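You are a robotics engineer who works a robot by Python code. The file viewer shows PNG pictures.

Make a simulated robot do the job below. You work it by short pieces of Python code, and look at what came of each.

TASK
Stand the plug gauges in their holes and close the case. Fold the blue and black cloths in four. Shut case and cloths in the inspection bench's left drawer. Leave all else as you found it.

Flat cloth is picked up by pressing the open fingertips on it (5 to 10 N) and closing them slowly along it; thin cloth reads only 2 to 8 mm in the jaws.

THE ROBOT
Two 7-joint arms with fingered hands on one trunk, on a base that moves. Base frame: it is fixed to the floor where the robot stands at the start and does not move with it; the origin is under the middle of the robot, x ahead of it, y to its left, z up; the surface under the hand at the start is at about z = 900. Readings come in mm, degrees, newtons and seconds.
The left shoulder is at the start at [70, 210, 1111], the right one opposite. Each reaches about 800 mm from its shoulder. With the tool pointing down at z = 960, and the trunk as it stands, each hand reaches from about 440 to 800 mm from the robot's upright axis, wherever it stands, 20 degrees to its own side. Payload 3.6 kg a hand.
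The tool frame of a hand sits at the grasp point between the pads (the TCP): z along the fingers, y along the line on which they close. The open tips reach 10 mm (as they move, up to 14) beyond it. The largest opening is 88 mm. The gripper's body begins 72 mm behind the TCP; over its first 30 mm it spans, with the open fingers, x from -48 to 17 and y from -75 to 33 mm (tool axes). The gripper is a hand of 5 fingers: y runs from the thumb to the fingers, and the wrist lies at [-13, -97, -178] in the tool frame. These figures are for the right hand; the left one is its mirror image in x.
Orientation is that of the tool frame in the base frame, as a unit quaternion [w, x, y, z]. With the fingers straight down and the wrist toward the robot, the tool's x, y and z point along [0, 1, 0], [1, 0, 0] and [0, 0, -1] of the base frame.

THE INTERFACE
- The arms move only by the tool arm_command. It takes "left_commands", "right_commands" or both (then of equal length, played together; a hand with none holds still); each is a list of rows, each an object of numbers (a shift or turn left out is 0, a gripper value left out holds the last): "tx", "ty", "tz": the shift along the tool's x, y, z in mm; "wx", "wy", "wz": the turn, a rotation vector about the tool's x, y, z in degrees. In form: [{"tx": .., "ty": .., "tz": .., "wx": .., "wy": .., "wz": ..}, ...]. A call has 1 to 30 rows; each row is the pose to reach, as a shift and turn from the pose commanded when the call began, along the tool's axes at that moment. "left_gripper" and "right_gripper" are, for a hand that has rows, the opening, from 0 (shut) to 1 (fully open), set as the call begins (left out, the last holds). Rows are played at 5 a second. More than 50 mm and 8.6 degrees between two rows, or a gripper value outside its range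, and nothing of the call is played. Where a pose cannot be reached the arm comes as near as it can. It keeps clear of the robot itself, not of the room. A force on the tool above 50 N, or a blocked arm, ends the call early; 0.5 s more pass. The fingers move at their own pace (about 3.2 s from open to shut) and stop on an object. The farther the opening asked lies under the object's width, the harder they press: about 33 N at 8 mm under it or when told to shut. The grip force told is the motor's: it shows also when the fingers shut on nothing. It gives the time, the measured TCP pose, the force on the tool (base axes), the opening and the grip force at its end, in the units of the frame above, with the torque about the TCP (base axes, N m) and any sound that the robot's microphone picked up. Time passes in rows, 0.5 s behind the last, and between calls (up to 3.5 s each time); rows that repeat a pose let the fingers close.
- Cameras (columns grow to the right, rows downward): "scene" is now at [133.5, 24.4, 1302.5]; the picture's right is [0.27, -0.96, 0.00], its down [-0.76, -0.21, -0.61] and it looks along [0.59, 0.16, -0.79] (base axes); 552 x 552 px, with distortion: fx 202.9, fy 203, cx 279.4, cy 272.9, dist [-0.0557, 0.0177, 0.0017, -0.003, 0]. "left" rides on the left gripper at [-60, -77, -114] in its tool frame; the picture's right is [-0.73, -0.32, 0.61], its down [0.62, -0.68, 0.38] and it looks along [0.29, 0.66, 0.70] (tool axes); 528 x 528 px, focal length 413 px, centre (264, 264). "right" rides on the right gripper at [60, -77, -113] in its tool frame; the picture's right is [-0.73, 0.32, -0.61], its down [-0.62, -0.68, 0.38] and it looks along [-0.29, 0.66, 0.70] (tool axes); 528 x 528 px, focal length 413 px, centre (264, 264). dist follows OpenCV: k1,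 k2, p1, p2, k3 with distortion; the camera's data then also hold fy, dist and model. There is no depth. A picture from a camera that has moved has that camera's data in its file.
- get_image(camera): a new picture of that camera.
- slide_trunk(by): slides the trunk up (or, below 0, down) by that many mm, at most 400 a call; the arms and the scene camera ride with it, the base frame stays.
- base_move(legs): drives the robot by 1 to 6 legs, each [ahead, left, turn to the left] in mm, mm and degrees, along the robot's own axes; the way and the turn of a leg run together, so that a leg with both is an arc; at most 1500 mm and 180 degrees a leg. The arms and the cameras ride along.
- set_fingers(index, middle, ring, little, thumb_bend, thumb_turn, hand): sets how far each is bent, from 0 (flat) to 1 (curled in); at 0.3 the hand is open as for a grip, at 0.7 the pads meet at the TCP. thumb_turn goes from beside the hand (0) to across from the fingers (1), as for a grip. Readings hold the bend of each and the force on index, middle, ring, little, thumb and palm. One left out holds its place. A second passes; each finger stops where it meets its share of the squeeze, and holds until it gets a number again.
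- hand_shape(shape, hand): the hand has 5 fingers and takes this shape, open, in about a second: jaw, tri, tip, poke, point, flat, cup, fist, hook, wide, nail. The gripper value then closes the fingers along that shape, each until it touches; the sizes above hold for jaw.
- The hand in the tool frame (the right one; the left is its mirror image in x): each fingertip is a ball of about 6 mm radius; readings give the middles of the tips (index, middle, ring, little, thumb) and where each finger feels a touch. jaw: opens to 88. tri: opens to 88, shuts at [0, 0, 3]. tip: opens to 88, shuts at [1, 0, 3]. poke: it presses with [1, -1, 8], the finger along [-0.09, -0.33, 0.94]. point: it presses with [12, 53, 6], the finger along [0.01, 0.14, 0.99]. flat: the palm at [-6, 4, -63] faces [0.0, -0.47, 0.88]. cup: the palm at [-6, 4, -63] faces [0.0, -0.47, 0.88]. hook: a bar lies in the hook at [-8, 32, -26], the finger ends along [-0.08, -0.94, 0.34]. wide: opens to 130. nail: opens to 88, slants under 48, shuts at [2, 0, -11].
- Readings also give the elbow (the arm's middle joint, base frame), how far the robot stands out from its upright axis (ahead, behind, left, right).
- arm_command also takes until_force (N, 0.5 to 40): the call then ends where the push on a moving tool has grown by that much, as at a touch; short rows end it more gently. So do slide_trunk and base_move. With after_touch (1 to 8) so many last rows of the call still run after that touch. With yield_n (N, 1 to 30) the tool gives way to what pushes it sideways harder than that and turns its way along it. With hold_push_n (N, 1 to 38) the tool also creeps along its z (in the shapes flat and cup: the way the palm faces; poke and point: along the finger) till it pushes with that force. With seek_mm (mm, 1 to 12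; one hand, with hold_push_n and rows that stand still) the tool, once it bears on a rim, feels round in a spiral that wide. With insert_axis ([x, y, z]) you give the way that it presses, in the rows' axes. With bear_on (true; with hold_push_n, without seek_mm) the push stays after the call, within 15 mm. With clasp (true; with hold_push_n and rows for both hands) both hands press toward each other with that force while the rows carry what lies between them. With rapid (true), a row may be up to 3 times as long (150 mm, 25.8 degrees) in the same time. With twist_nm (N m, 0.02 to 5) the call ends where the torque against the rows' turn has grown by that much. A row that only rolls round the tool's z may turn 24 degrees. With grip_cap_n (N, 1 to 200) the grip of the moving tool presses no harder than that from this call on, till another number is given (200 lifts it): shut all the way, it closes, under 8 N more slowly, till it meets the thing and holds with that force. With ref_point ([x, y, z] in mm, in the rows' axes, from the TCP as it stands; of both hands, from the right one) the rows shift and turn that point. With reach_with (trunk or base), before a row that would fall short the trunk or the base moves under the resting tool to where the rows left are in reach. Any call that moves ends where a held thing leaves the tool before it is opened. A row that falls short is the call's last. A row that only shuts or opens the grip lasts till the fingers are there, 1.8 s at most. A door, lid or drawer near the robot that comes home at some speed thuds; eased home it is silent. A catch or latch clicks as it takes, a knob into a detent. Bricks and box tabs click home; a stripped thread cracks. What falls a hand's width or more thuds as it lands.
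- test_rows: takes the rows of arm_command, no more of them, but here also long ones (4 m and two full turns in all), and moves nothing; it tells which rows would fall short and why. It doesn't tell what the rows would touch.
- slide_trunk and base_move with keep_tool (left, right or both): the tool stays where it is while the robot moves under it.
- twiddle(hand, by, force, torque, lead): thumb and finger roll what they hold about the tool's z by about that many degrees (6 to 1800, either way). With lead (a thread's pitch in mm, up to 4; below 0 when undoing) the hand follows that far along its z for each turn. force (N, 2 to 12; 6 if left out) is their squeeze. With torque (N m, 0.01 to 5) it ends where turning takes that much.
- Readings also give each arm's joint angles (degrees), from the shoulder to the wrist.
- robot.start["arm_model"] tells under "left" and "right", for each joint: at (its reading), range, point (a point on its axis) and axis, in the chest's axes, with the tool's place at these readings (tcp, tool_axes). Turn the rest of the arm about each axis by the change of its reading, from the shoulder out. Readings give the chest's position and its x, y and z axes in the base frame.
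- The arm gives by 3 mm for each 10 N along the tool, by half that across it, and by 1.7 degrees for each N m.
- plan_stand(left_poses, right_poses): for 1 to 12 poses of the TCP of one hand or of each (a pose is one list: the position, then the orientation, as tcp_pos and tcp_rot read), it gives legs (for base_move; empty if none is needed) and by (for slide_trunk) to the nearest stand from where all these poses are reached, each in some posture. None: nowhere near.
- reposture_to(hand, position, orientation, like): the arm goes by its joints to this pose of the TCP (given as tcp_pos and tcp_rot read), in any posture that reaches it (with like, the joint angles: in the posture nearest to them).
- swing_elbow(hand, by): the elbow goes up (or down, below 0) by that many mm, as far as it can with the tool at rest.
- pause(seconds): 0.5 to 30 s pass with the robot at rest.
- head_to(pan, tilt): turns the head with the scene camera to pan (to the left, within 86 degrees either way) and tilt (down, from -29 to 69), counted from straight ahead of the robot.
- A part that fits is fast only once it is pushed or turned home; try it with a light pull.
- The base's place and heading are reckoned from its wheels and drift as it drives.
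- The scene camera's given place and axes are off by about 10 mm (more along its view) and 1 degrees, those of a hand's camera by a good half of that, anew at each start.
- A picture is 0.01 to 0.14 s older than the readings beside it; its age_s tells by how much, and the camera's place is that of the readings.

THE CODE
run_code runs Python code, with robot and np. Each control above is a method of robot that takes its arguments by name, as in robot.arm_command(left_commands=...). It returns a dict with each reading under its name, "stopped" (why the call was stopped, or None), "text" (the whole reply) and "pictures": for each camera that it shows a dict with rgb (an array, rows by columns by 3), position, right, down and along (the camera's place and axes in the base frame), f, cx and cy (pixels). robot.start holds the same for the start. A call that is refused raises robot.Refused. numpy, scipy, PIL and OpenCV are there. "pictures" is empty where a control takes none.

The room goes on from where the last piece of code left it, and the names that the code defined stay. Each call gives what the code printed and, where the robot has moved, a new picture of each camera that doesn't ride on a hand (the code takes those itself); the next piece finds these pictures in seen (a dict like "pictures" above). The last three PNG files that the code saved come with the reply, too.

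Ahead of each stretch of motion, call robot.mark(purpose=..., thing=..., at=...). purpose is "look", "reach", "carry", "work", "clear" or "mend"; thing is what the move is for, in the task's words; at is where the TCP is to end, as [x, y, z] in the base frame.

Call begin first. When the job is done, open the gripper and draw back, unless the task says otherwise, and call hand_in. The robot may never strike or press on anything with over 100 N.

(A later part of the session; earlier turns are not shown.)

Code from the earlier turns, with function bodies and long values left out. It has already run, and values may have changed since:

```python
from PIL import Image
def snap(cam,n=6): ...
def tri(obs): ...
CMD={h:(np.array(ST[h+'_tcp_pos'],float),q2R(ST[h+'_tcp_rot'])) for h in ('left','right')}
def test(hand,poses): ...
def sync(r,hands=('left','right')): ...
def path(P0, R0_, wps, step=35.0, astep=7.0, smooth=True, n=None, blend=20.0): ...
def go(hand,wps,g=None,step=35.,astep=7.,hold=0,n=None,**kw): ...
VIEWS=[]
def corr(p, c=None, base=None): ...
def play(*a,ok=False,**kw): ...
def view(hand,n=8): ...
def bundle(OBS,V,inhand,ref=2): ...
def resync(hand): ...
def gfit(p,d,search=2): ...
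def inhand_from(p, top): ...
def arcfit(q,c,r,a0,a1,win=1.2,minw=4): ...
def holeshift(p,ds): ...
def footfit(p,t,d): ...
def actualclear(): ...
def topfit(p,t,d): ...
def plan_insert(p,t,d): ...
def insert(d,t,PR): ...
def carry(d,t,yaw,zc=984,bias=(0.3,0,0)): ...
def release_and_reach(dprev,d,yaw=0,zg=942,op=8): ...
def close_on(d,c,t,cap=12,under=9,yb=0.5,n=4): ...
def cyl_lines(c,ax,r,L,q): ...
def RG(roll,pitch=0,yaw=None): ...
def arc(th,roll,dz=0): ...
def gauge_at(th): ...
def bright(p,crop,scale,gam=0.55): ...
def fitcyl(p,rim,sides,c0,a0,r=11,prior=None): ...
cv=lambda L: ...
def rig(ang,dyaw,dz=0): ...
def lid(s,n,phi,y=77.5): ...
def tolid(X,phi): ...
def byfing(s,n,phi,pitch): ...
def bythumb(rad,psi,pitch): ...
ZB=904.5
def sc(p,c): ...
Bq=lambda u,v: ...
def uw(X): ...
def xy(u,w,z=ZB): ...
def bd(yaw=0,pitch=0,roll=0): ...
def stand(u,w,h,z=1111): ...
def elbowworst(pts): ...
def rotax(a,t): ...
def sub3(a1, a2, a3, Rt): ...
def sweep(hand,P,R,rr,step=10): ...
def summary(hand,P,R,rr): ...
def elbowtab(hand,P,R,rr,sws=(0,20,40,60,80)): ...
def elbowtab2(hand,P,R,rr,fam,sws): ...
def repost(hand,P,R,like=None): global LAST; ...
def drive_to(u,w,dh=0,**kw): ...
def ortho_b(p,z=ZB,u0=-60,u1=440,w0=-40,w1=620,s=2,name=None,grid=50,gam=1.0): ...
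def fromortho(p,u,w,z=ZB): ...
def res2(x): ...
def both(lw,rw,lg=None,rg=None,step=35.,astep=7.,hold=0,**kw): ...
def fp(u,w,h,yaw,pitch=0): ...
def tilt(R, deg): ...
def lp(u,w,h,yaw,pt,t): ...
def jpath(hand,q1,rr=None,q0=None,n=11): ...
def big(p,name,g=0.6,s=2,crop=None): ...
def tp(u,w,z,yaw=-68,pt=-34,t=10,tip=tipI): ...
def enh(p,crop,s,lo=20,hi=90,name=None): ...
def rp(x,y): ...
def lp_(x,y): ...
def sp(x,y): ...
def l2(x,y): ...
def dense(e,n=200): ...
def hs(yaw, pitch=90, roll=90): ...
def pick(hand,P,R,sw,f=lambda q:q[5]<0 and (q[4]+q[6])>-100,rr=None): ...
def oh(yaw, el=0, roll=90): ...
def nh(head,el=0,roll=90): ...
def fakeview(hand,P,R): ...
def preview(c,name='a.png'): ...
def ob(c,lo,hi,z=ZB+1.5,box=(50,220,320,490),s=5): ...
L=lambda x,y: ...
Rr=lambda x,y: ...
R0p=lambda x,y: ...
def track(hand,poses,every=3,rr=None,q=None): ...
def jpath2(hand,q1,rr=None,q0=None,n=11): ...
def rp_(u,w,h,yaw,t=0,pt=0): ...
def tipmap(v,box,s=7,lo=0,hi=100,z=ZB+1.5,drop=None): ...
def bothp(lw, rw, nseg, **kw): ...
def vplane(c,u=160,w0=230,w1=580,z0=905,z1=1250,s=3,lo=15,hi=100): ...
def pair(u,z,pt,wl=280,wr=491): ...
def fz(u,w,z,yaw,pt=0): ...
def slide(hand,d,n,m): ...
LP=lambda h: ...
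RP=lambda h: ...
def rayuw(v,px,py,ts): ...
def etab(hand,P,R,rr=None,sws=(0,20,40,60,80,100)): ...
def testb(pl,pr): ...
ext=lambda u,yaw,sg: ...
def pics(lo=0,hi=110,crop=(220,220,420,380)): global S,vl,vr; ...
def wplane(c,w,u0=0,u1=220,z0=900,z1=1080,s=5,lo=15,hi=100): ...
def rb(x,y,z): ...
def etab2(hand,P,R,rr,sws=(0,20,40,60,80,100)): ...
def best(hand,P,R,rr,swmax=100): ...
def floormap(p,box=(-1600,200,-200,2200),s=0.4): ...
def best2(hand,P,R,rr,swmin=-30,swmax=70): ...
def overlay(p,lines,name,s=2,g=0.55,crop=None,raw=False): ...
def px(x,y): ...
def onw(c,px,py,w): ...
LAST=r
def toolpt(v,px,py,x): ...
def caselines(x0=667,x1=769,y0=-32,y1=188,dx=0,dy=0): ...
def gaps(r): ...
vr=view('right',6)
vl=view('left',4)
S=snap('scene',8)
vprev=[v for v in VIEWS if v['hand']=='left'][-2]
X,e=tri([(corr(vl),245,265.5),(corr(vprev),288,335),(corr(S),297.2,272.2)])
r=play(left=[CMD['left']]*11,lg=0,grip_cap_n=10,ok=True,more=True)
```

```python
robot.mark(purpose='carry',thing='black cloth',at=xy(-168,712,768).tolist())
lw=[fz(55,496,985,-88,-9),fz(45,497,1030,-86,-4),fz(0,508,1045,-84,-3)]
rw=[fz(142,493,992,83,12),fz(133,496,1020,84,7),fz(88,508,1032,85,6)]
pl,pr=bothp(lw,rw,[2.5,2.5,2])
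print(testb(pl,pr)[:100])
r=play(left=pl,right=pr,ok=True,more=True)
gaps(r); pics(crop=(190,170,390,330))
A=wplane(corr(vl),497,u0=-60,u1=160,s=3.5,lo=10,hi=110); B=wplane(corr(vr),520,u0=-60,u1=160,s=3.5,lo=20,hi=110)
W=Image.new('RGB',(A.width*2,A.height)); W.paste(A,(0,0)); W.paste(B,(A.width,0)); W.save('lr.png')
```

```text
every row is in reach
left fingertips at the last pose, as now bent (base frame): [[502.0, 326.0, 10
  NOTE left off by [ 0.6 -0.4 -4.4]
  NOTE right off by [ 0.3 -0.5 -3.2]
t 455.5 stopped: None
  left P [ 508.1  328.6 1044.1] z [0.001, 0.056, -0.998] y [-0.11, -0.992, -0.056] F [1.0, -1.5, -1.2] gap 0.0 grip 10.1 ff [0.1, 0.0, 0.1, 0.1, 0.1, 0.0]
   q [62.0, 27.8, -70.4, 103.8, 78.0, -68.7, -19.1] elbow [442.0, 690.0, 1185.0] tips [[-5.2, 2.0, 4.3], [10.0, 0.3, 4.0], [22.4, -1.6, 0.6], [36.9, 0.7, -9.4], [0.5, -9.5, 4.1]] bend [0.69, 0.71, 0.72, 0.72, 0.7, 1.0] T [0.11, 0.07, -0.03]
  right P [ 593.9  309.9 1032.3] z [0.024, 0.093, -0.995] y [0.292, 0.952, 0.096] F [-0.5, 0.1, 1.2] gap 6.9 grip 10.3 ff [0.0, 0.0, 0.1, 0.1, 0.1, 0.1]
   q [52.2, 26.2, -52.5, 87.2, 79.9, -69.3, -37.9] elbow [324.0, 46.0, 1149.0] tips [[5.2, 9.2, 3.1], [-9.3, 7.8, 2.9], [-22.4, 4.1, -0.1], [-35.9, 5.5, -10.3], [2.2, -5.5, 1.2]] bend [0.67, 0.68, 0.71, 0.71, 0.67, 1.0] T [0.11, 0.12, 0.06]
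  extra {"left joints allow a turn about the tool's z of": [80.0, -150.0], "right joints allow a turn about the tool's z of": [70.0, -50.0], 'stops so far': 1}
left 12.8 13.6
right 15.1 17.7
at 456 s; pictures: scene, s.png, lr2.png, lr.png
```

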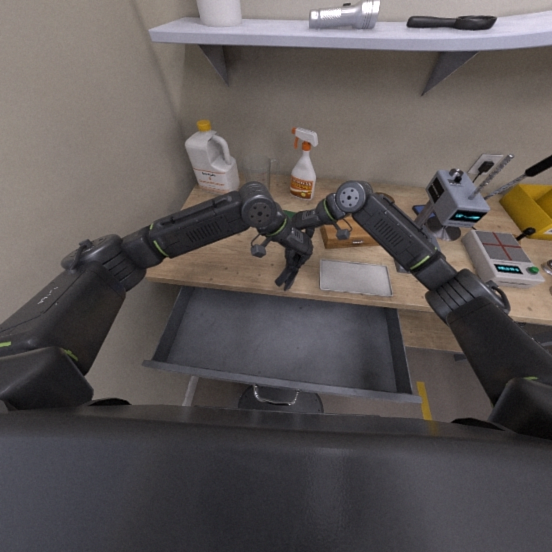

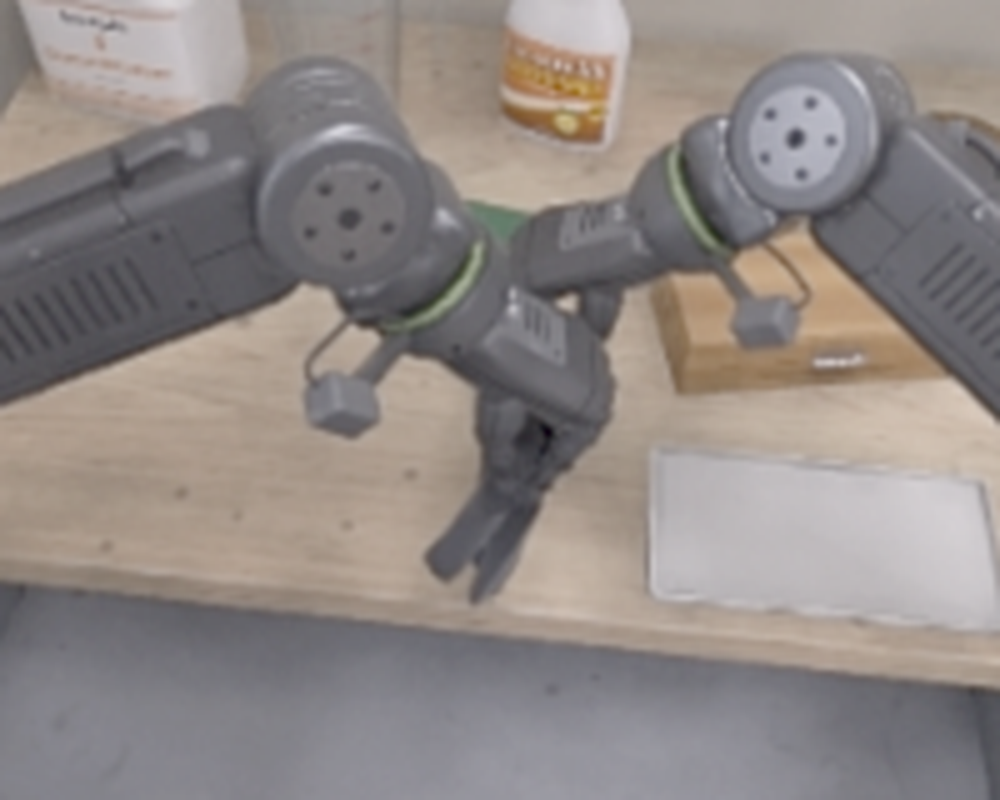

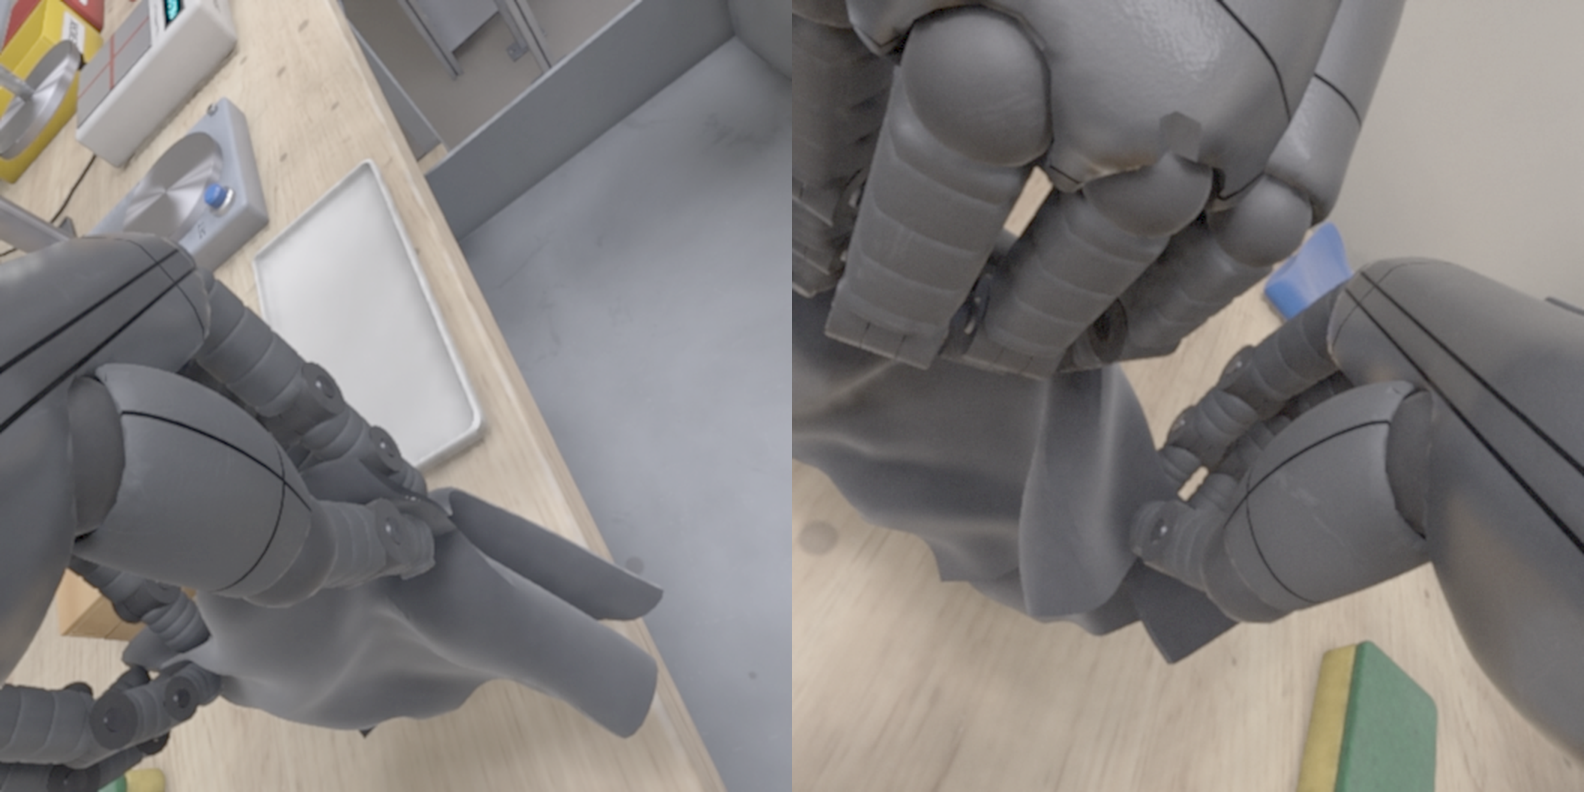

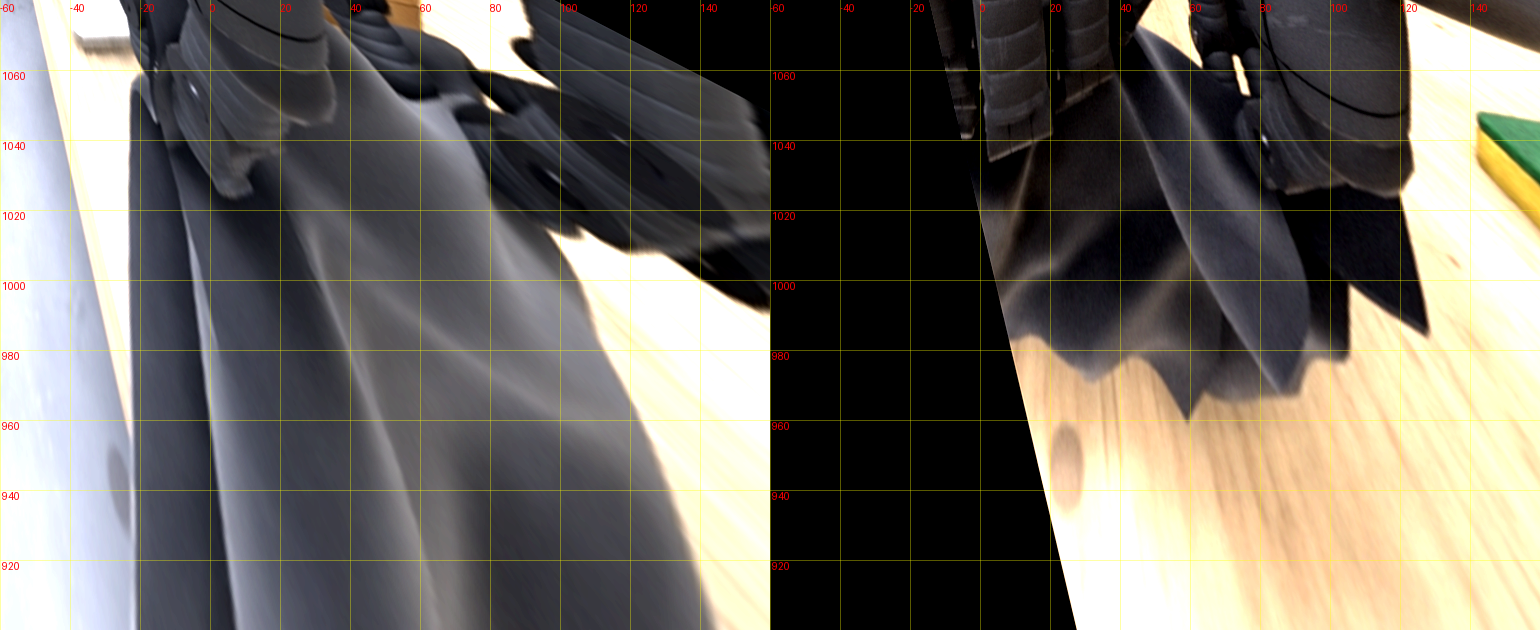

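```python
cw=[(-70,522,1040,4),(-138,533,1005,6),(-165,540,935,8),(-168,545,884,10),(-168,590,863,11),(-168,643,837,11),(-168,688,803,11),(-168,710,772,11)]
lw=[fz(u,w,z,-82,-p) for u,w,z,p in cw]
dz=[12,12,12,12,11,9,6,4]; dw=[0,0,0,0,3,6,9,11]
rw=[fz(u+88,w-a,z-b,87,p+2) for (u,w,z,p),a,b in zip(cw,dw,dz)]
pl,pr=bothp(lw,rw,[2.2,2.2,2.2,2,1.7,1.9,2,1.8])
t=testb(pl,pr); print(t[:300])
if t.startswith('every'):
    r=play(left=pl,right=pr,ok=True,more=True)
    gaps(r); pics(crop=(260,270,460,430))
    print(uw(r['left_tcp_pos']),uw(r['right_tcp_pos']))
```

```text
every row is in reach
left fingertips at the last pose, as now bent (base frame): [[295.0, 167.0, 767.0], [310.0, 168.0, 767.0], [323.0, 168.0, 771.0], [337.0, 162.0, 781.0], [301.0, 177.0, 769.0]]
right fingertips at the last pose, as now bent (base frame): [[387.0, 167.0, 769.0], [400.0, 162.0, 76
  NOTE left off by [-0.4 -0.5 -4.8]
  NOTE right off by [ 0.2 -3.4 -1.8]
t 460.5 stopped: None
  left P [300.3 166.5 770.7] z [0.01, 0.197, -0.98] y [-0.077, -0.977, -0.197] F [-0.2, -0.8, -0.2] gap 0.0 grip 10.5 ff [0.0, 0.0, 0.0, 0.0, 0.0, 0.0]
   q [33.1, -10.5, -93.9, 64.7, 35.8, -50.0, -1.3] elbow [317.0, 504.0, 1060.0] tips [[-4.3, 2.2, 4.4], [10.0, 0.3, 4.0], [22.4, -1.6, 0.6], [35.7, -0.3, -11.0], [0.5, -9.5, 4.1]] bend [0.69, 0.71, 0.72, 0.72, 0.7, 1.0] T [0.08, 0.01, 0.0]
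  right P [389.2 155.8 769.7] z [0.054, 0.211, -0.976] y [0.251, 0.943, 0.218] F [-0.5, -0.3, 1.1] gap 6.9 grip 10.1 ff [0.0, 0.0, 0.0, 0.0, 0.0, 0.0]
   q [9.4, 47.4, -46.7, 80.3, 108.2, -47.4, -98.4] elbow [132.0, -22.0, 1092.0] tips [[4.8, 10.4, 3.5], [-9.3, 7.8, 2.9], [-22.4, 4.1, -0.1], [-35.9, 5.5, -10.3], [2.2, -5.0, 1.0]] bend [0.67, 0.68, 0.71, 0.71, 0.67, 1.0] T [-0.01, 0.01, -0.03]
  extra {"left joints allow a turn about the tool's z of": [10.0, 0.0], "right joints allow a turn about the tool's z of": [40.0, -170.0], 'stops so far': 1}
left 12.6 13.6
right 15.8 17.3
[-168.2  710.6  770.7] [-79.1 702.3 769.7]
at 461 s; pictures: scene, s.png, lr2.png
```

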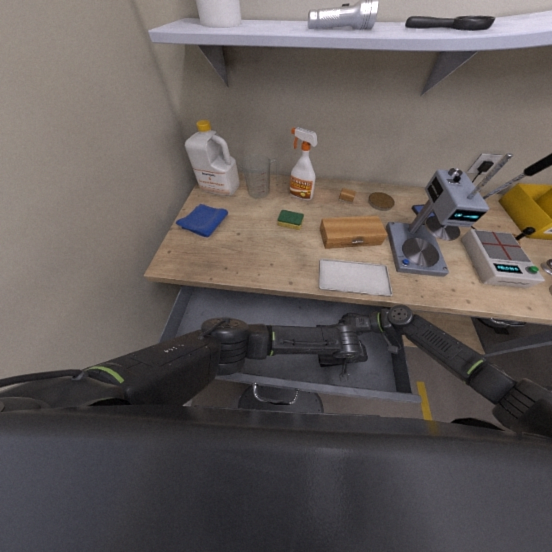

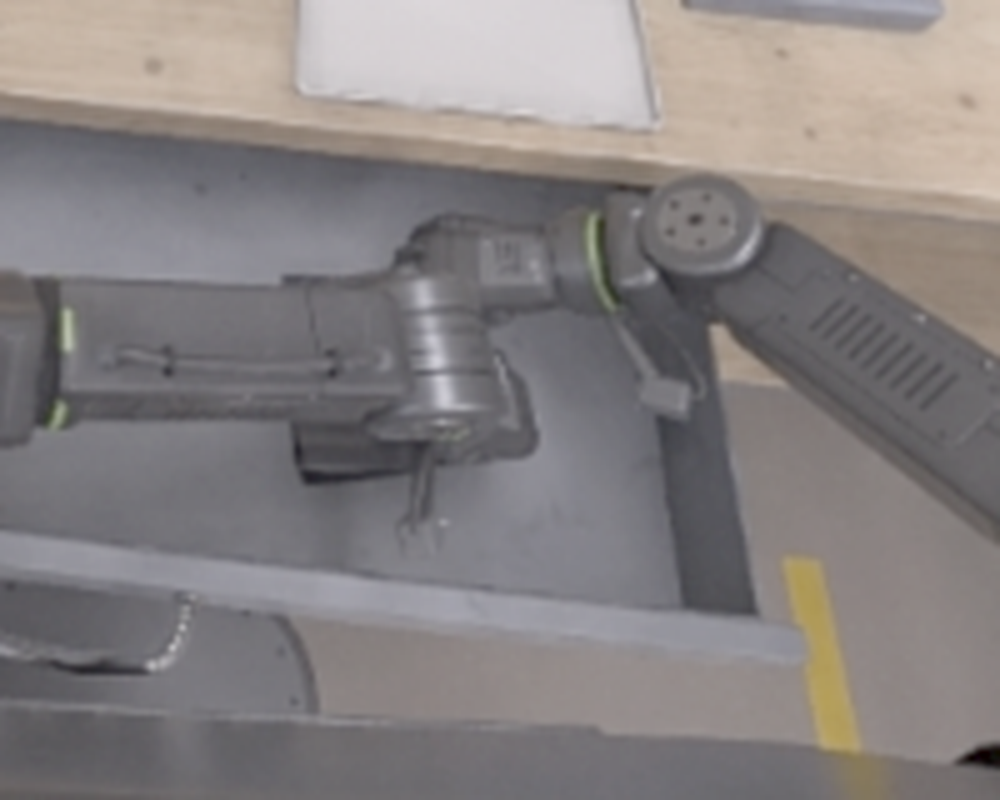

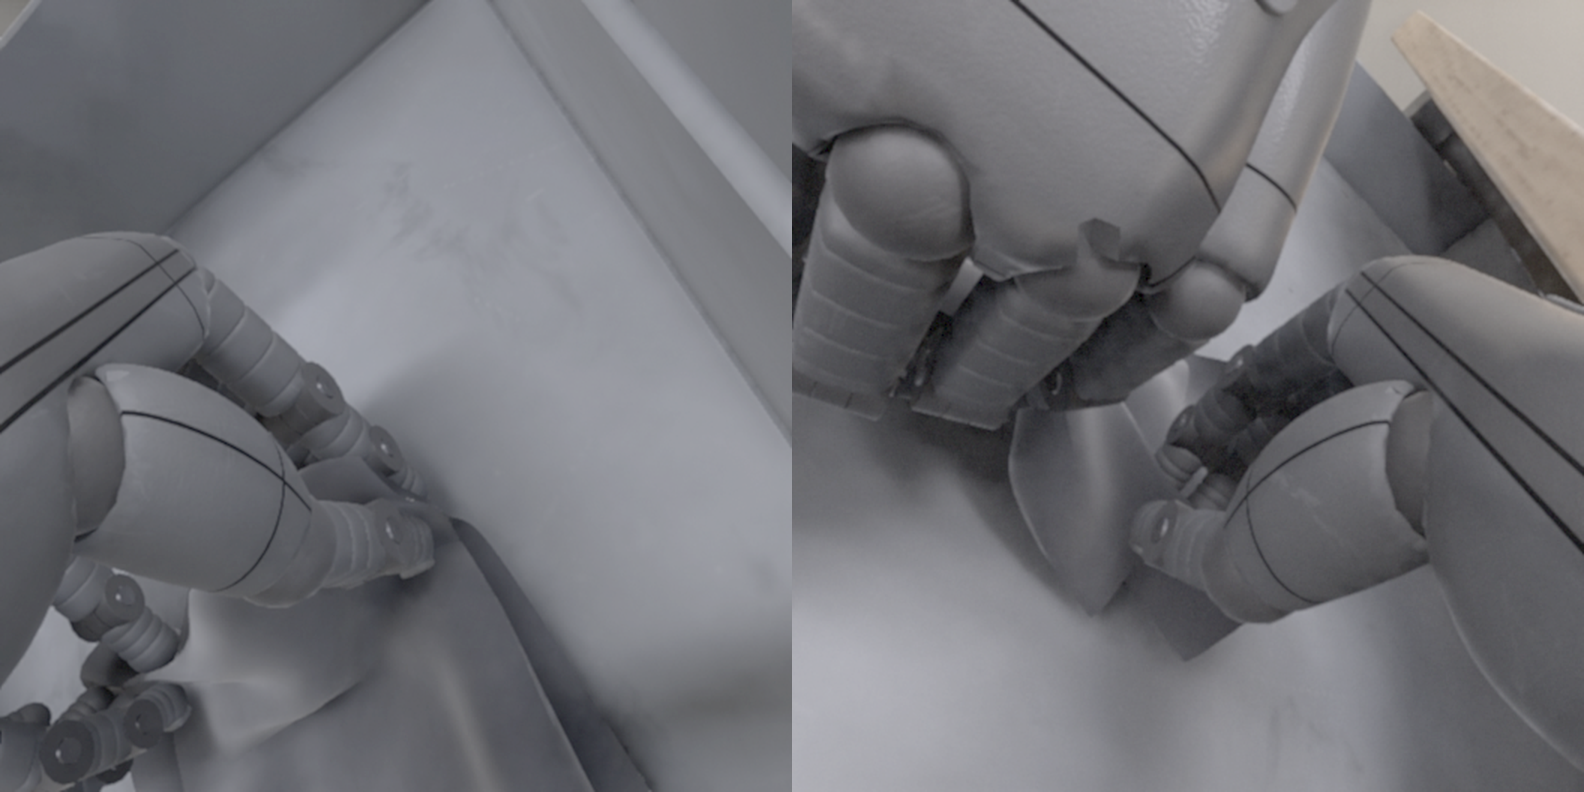

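```python
robot.mark(purpose='clear',thing='black cloth',at=xy(-150,640,900).tolist())
sync(LAST,['right'])
r=play(right=[CMD['right']]*5,hold_push_n=3,ok=True); print(uw(r['right_tcp_pos']))
r=play(right=slide('right',-9,6,5),rg=0.27,hold_push_n=3,ok=True,more=True); print(uw(r['right_tcp_pos']))
u_,w_,z_=uw(CMD['right'][0])
lw=[fz(-168,710,773,-82,-11),fz(-168,711,777,-82,-11),fz(-168,712,805,-82,-10),fz(-166,690,850,-76,-4)]
rw=[fz(u_,w_,z_+3,87,13),fz(u_,w_+3,z_+14,87,13),fz(u_-2,w_+10,808,86,12),fz(u_-4,w_+25,860,80,12)]
pl,pr=bothp(lw,rw,[2,2,2,2.5]); t=testb(pl,pr); print(t[:200])
r=play(left=pl,right=pr,lg=0.36,ok=True,more=True)
pics(crop=(260,270,460,430))
```

```text
t 461.7 stopped: None
  right P [389.1 155.9 768.9] z [0.054, 0.211, -0.976] y [0.251, 0.943, 0.218] F [-0.7, -0.2, 1.0] gap 6.9 grip 10.1 ff [0.0, 0.0, 0.0, 0.0, 0.1, 0.0]
  extra {'left_mean force': [-0.11, -1.03, -0.11], 'right_mean force': [-0.7, -0.14, 1.16], "right joints allow a turn about the tool's z of": [40.0, -170.0], 'stops so far': 1}
[-79.2 702.2 768.9]
t 463.3 stopped: None
  right P [387.4 147.5 767.6] z [0.054, 0.211, -0.976] y [0.251, 0.943, 0.218] F [-0.3, -0.5, 0.7] gap 34.3 grip 0.0 ff [0.0, 0.1, 0.0, 0.0, 0.1, 0.1]
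   q [9.0, 47.5, -45.8, 79.1, 109.2, -48.4, -100.2] elbow [131.0, -23.0, 1093.0] tips [[5.3, 23.9, 3.8], [-9.8, 23.8, 3.7], [-23.0, 23.8, 1.5], [-35.9, 25.0, -9.9], [0.2, -24.8, 2.7]] bend [0.54, 0.54, 0.54, 0.54, 0.54, 1.0] T [0.02, 0.02, -0.02]
  extra {"right joints allow a turn about the tool's z of": [40.0, -170.0], 'stops so far': 1}
[-79.1 710.8 767.6]
every row is in reach
left fingertips at the last pose, as now bent (base frame): [[302.0, 184.0, 845.0], [317.0, 187.0, 845.0], [330.0, 189.0, 848.0], [343.0, 187.0, 860.0], [306.0, 196.0, 846.0]]
ri
  NOTE left off by [ 0.2 -0.7 -4.1]
t 465.7 stopped: None
  left P [307.  185.5 849.4] z [-0.005, 0.072, -0.997] y [0.032, -0.997, -0.072] F [-0.4, -0.9, 0.0] gap 31.5 grip 0.1 ff [0.0, 0.1, 0.0, 0.0, 0.0, 0.0]
   q [34.1, 1.2, -88.8, 91.1, 28.3, -58.1, 11.0] elbow [339.0, 563.0, 1055.0] tips [[-5.0, 22.1, 3.2], [8.8, 22.1, 3.0], [22.3, 21.9, 0.0], [36.2, 23.9, -9.8], [0.1, -22.8, 2.8]] bend [0.55, 0.56, 0.56, 0.56, 0.55, 1.0] T [0.11, 0.0, 0.01]
  right P [377.8 123.9 863. ] z [0.078, 0.194, -0.978] y [0.367, 0.907, 0.209] F [-0.1, -0.5, 0.4] gap 34.3 grip 0.1 ff [0.1, 0.1, 0.1, 0.1, 0.0, 0.0]
   q [2.6, 64.9, -40.3, 102.4, 110.3, -39.9, -83.3] elbow [96.0, -76.0, 1164.0] tips [[5.3, 23.9, 3.8], [-9.8, 23.8, 3.7], [-23.0, 23.8, 1.5], [-35.9, 25.0, -9.9], [0.2, -24.8, 2.7]] bend [0.54, 0.54, 0.54, 0.54, 0.54, 1.0] T [0.06, 0.03, -0.02]
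  extra {"left joints allow a turn about the tool's z of": [70.0, -40.0], "right joints allow a turn about the tool's z of": [20.0, -200.0], 'stops so far': 1}
at 466 s; pictures: scene, s.png, lr2.png
```

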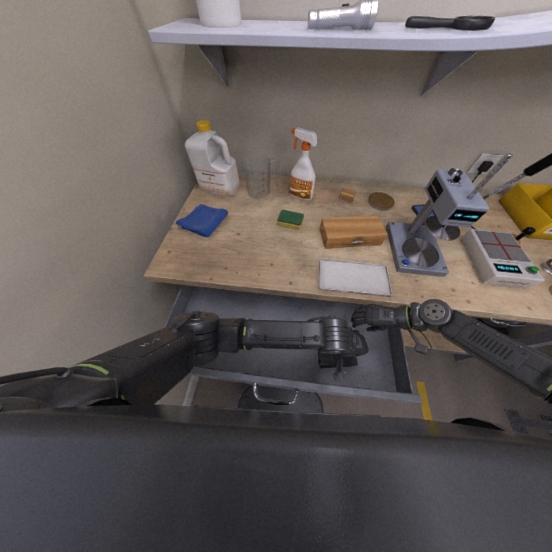

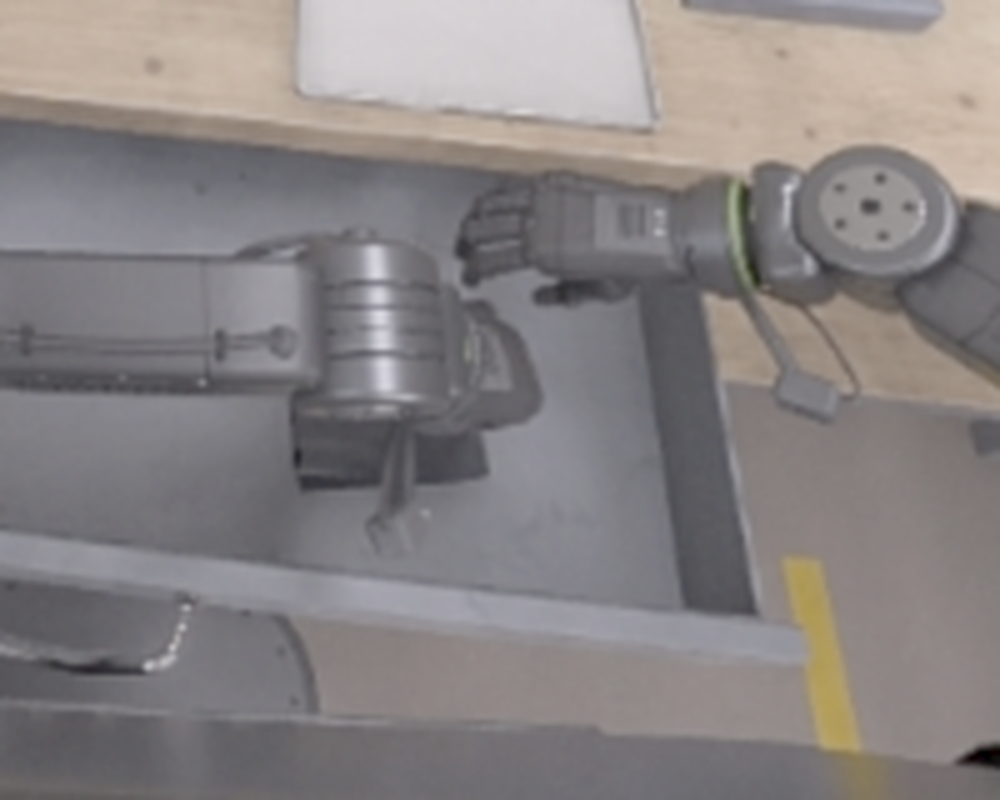

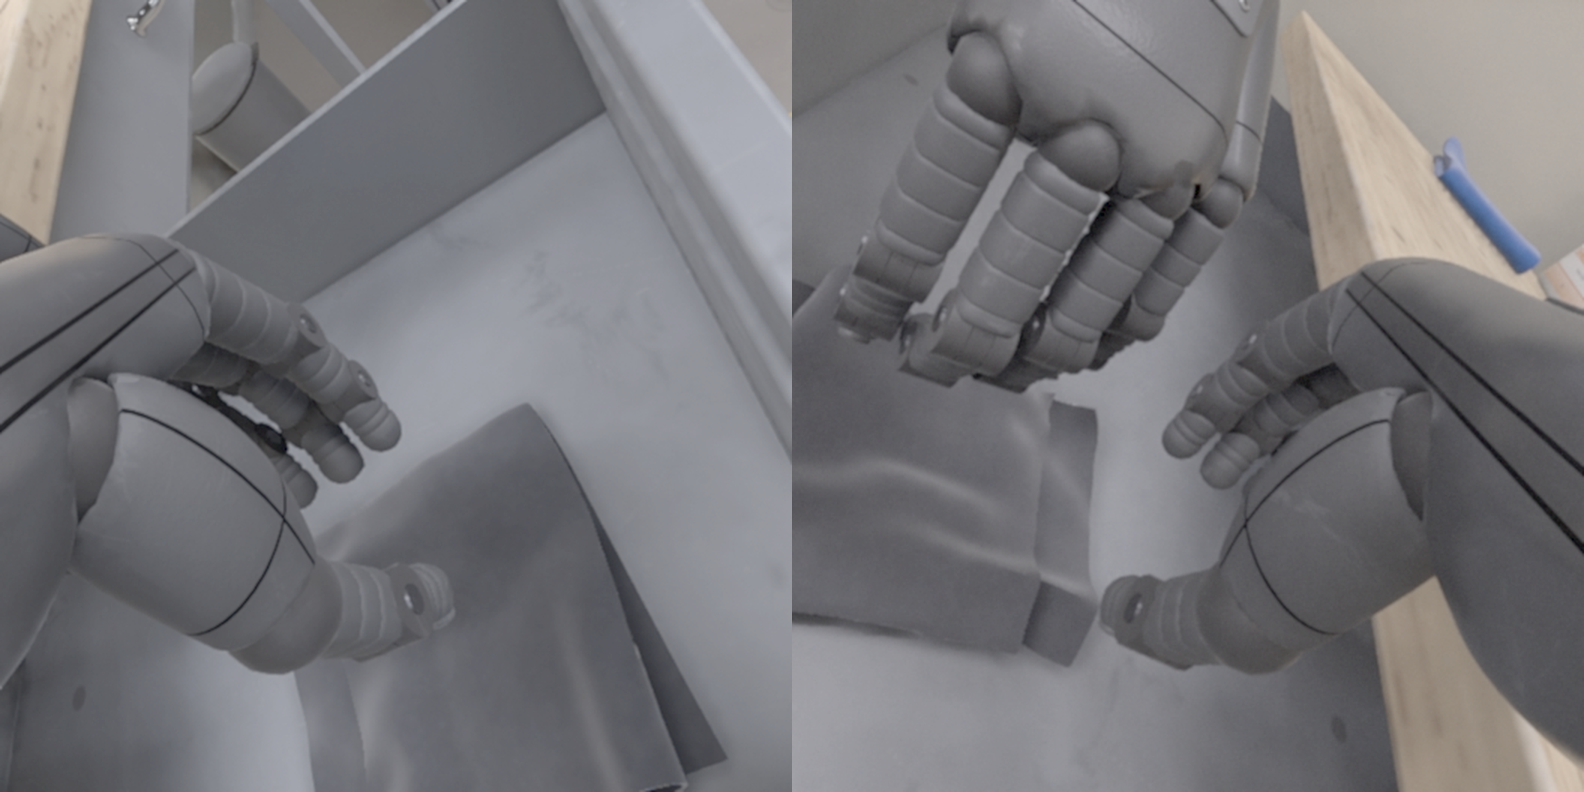

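```python
lw=[fz(-150,610,915,-63,2),fz(-40,440,972,-38,10),fz(120,255,975,-10,12),fz(222,156,952,4,9)]
pl=path(*CMD['left'],lw,42,7.5); print(len(pl))
q=track('left',pl,2)
print(test('left',pl+[fz(232,148,922,5,6),fz(160,225,922,10,6),fz(95,285,922,15,6)])[:400])
```

```text
18
0 [-163.  673.  868.] [35, 6, -88, 98, 27, -60, 16] err 0.0 m 21 elb [-210.  294. 1059.]
2 [-149.  609.  919.] [37, 19, -86, 117, 21, -63, 29] err 0.0 m 18 elb [-210.  220. 1074.]
4 [-106.  542.  941.] [40, 32, -83, 124, 20, -60, 36] err 0.0 m 20 elb [-218.  158. 1102.]
6 [-63. 475. 964.] [41, 44, -77, 128, 21, -55, 41] err 0.0 m 16 elb [-237.  106. 1132.]
8 [-14. 410. 976.] [42, 52, -72, 125, 24, -50, 44] err 0.0 m 19 elb [-254.   75. 1159.]
10 [ 40. 348. 977.] [43, 55, -69, 117, 27, -46, 45] err 0.0 m 27 elb [-260.   62. 1175.]
12 [ 94. 285. 978.] [46, 56, -67, 106, 31, -43, 45] err 0.0 m 38 elb [-255.   60. 1183.]
14 [150. 226. 972.] [50, 52, -66, 91, 36, -40, 42] err 0.0 m 41 elb [-234.   72. 1184.]
16 [209. 169. 958.] [55, 44, -67, 67, 45, -37, 33] err 0.0 m 44 elb [-195.  103. 1184.]
17 [222. 156. 956.] [57, 41, -67, 61, 47, -36, 30] err 0.0 m 45 elb [-184.  114. 1185.]
every row is in reach
left fingertips at the last pose, as now bent (base frame): [[670.0, 523.0, 921.0], [669.0, 537.0, 921.0], [668.0, 551.0, 924.0], [668.0, 564.0, 934.0], [625.0, 526.0, 917.0]]
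at 466 s; pictures: scene
```

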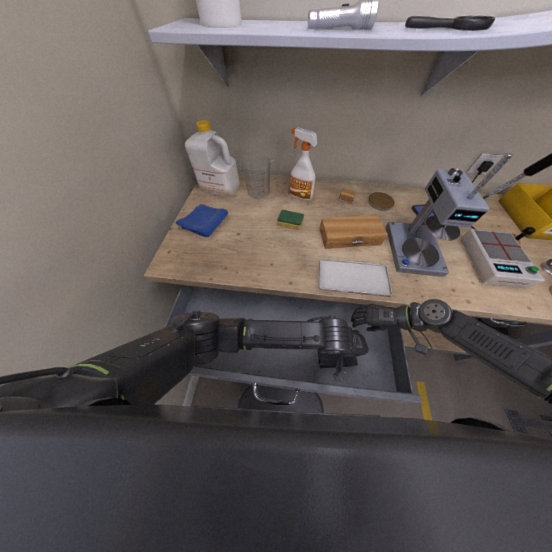

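```python
robot.mark(purpose='reach',thing='blue cloth',at=xy(232,148,925).tolist())
r=play(left=pl,lg=0.36,ok=True,more=True); print(uw(r['left_elbow']))
vl=view('left',6); S=snap('scene',12); big(vl,'l.png',0.6,2)
ob(corr(S),10,110,z=755,box=(-260,20,520,880),s=3.5).save('o.png')
tipmap(vl,(140,400,20,280),s=4,hi=200,z=ZB+10).save('a.png')
```

```text
NOTE left off by [-0.5  0.6 -3.3]
t 469.8 stopped: None
  left P [798.4 626.7 952.2] z [0.15, -0.021, -0.989] y [0.978, -0.141, 0.151] F [-0.7, -0.1, -0.1] gap 31.5 grip 0.0 ff [0.0, 0.1, 0.1, 0.0, 0.0, 0.0]
   q [50.9, 38.5, -54.0, 61.6, 42.3, -40.0, 24.6] elbow [403.0, 751.0, 1163.0] tips [[-5.0, 22.1, 3.2], [8.8, 22.1, 3.0], [22.3, 21.9, 0.0], [36.2, 23.9, -9.8], [0.1, -22.8, 2.8]] bend [0.55, 0.56, 0.56, 0.56, 0.55, 1.0] T [0.01, -0.07, 0.05]
  extra {"left joints allow a turn about the tool's z of": [40.0, -80.0], 'stops so far': 1}
[-191.4  117.6 1163. ]
at 470 s; pictures: scene, l.png, o.png, a.png
```

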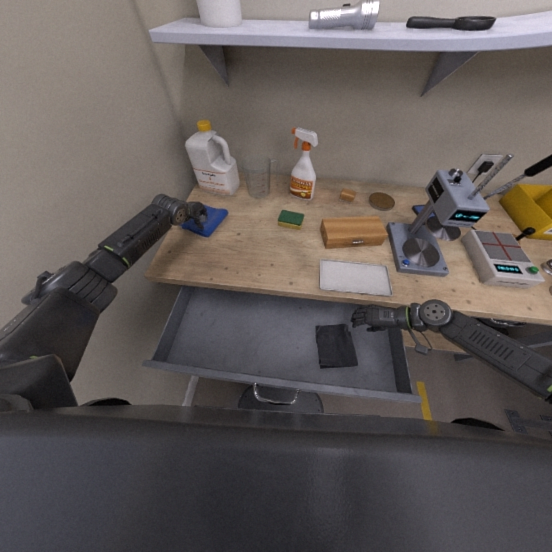

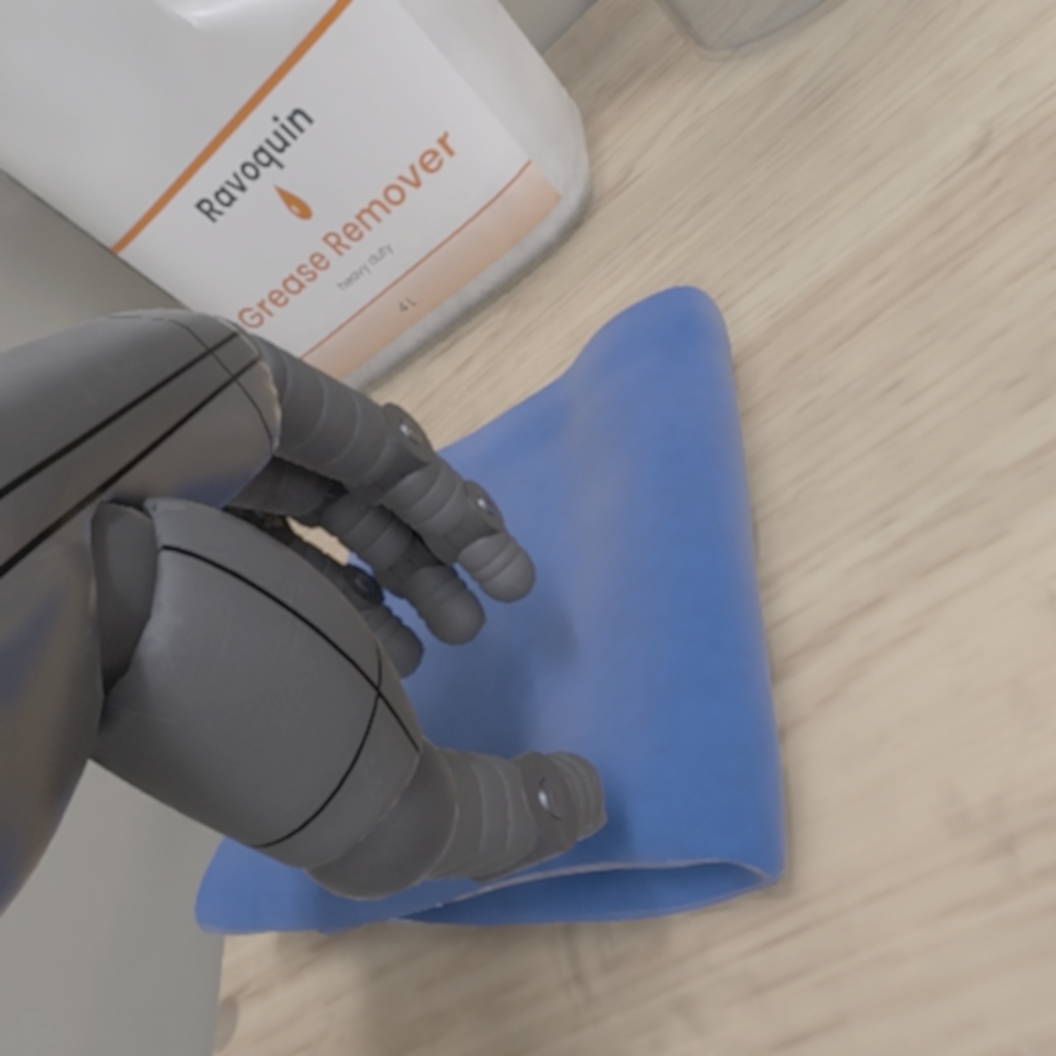

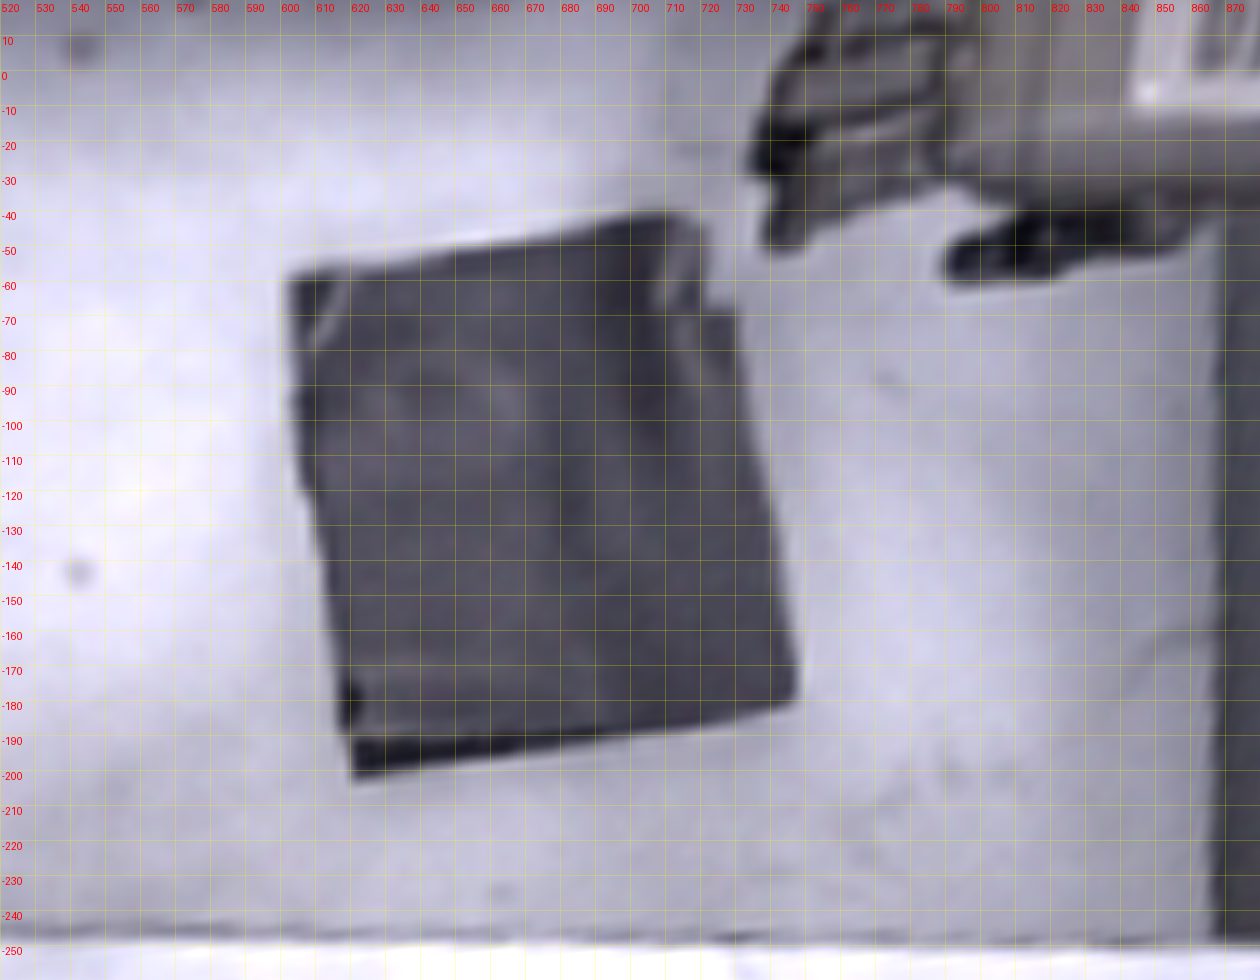

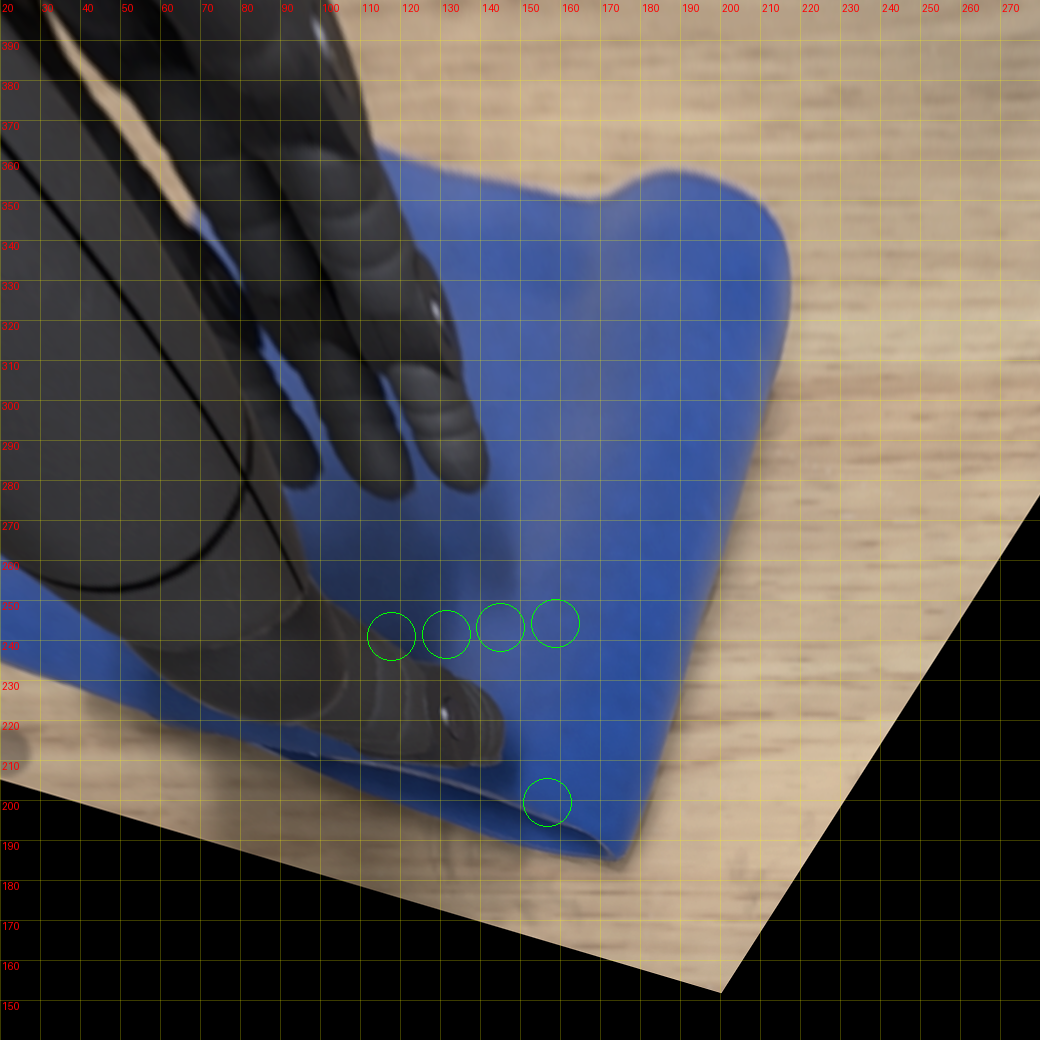

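```python
robot.mark(purpose='work',thing='blue cloth',at=xy(98,285,920).tolist())
r=go('left',[fz(234,151,935,5,5),fz(235,150,922,5,4)],n=4,ok=True)
r=play(left=[CMD['left']]*4,hold_push_n=6,ok=True,more=True); print(uw(r['left_tcp_pos']))
vl=view('left',4); big(vl,'l.png',0.6,1.5)
```

```text
t 471.1 stopped: None
  left P [813.  629.2 923. ] z [0.068, -0.007, -0.998] y [0.99, -0.121, 0.068] F [-1.6, -0.2, 3.0] gap 31.5 grip 0.1 ff [0.0, 0.1, 0.1, 0.1, 0.0, 0.0]
  extra {"left joints allow a turn about the tool's z of": [10.0, -60.0], 'stops so far': 1}
t 472.6 stopped: None
  left P [813.5 628.8 921.8] z [0.068, -0.004, -0.998] y [0.99, -0.121, 0.068] F [-2.3, -0.5, 4.2] gap 31.2 grip 0.0 ff [0.0, 0.0, 0.0, 0.1, 0.0, 0.0]
   q [55.3, 29.9, -54.9, 42.9, 49.4, -38.3, 13.5] elbow [426.0, 706.0, 1166.0] tips [[-4.6, 20.8, 3.1], [9.5, 19.8, 3.0], [22.3, 21.9, 0.0], [36.2, 23.9, -9.8], [-0.1, -22.2, 2.3]] bend [0.56, 0.56, 0.56, 0.56, 0.56, 1.0] T [0.06, -0.02, 0.09]
  extra {'left_mean force': [-2.2, -0.82, 4.22], 'right_mean force': [-0.52, -0.89, -0.11], "left joints allow a turn about the tool's z of": [10.0, -50.0], 'stops so far': 1}
[235.7 150.3 921.8]
at 473 s; pictures: scene, l.png
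```

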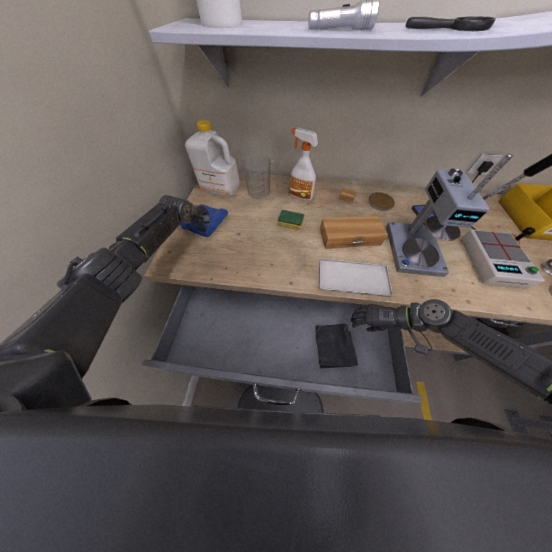

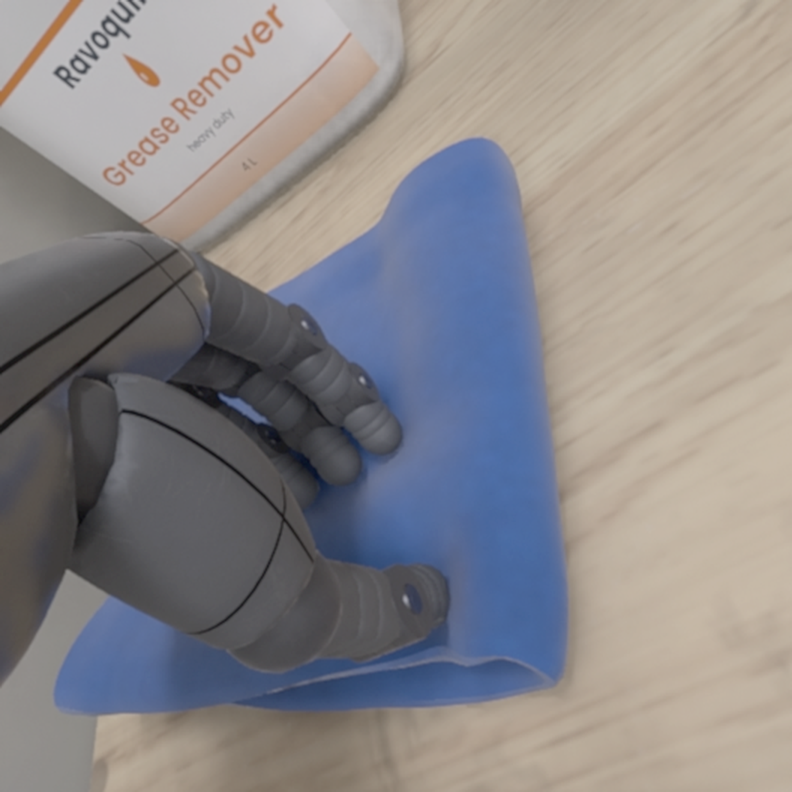

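```python
z0=uw(CMD['left'][0])[2]
ps=path(*CMD['left'],[(xy(92,295,z0),bd(19,4))],17)
print(len(ps),test('left',ps)[:80])
r=play(left=ps,hold_push_n=5,ok=True,more=True); print(uw(r['left_tcp_pos']),uw(r['left_elbow']))
vl=view('left',4); big(vl,'l.png',0.6,1.5); S=snap('scene',8)
ob(corr(S),0,170,z=ZB+8,box=(-10,290,100,420),s=3.5).save('o2.png')
tipmap(vl,(0,260,160,420),s=4,hi=200,z=ZB+12).save('a.png')
```

```text
13 every row is in reach
left fingertips at the last pose, as now bent (base frame)
t 475.9 stopped: None
  left P [643.6 519.4 919.9] z [0.072, 0.005, -0.997] y [0.991, 0.113, 0.072] F [2.2, 1.6, 10.1] gap 31.7 grip 0.1 ff [0.0, 0.1, 0.1, 0.0, 0.1, 0.1]
   q [33.1, 36.7, -53.5, 99.3, 10.2, -73.4, 67.4] elbow [351.0, 750.0, 1102.0] tips [[-5.3, 21.5, 3.9], [9.2, 21.5, 2.4], [22.3, 21.9, 0.0], [36.2, 23.9, -9.8], [-0.1, -22.2, 2.3]] bend [0.56, 0.56, 0.56, 0.56, 0.56, 1.0] T [0.1, 0.07, 0.04]
  extra {"left joints allow a turn about the tool's z of": [140.0, -10.0], 'stops so far': 1}
[ 92.7 293.1 919.9] [-242.   129.6 1102. ]
at 476 s; pictures: scene, l.png, o2.png, a.png
```

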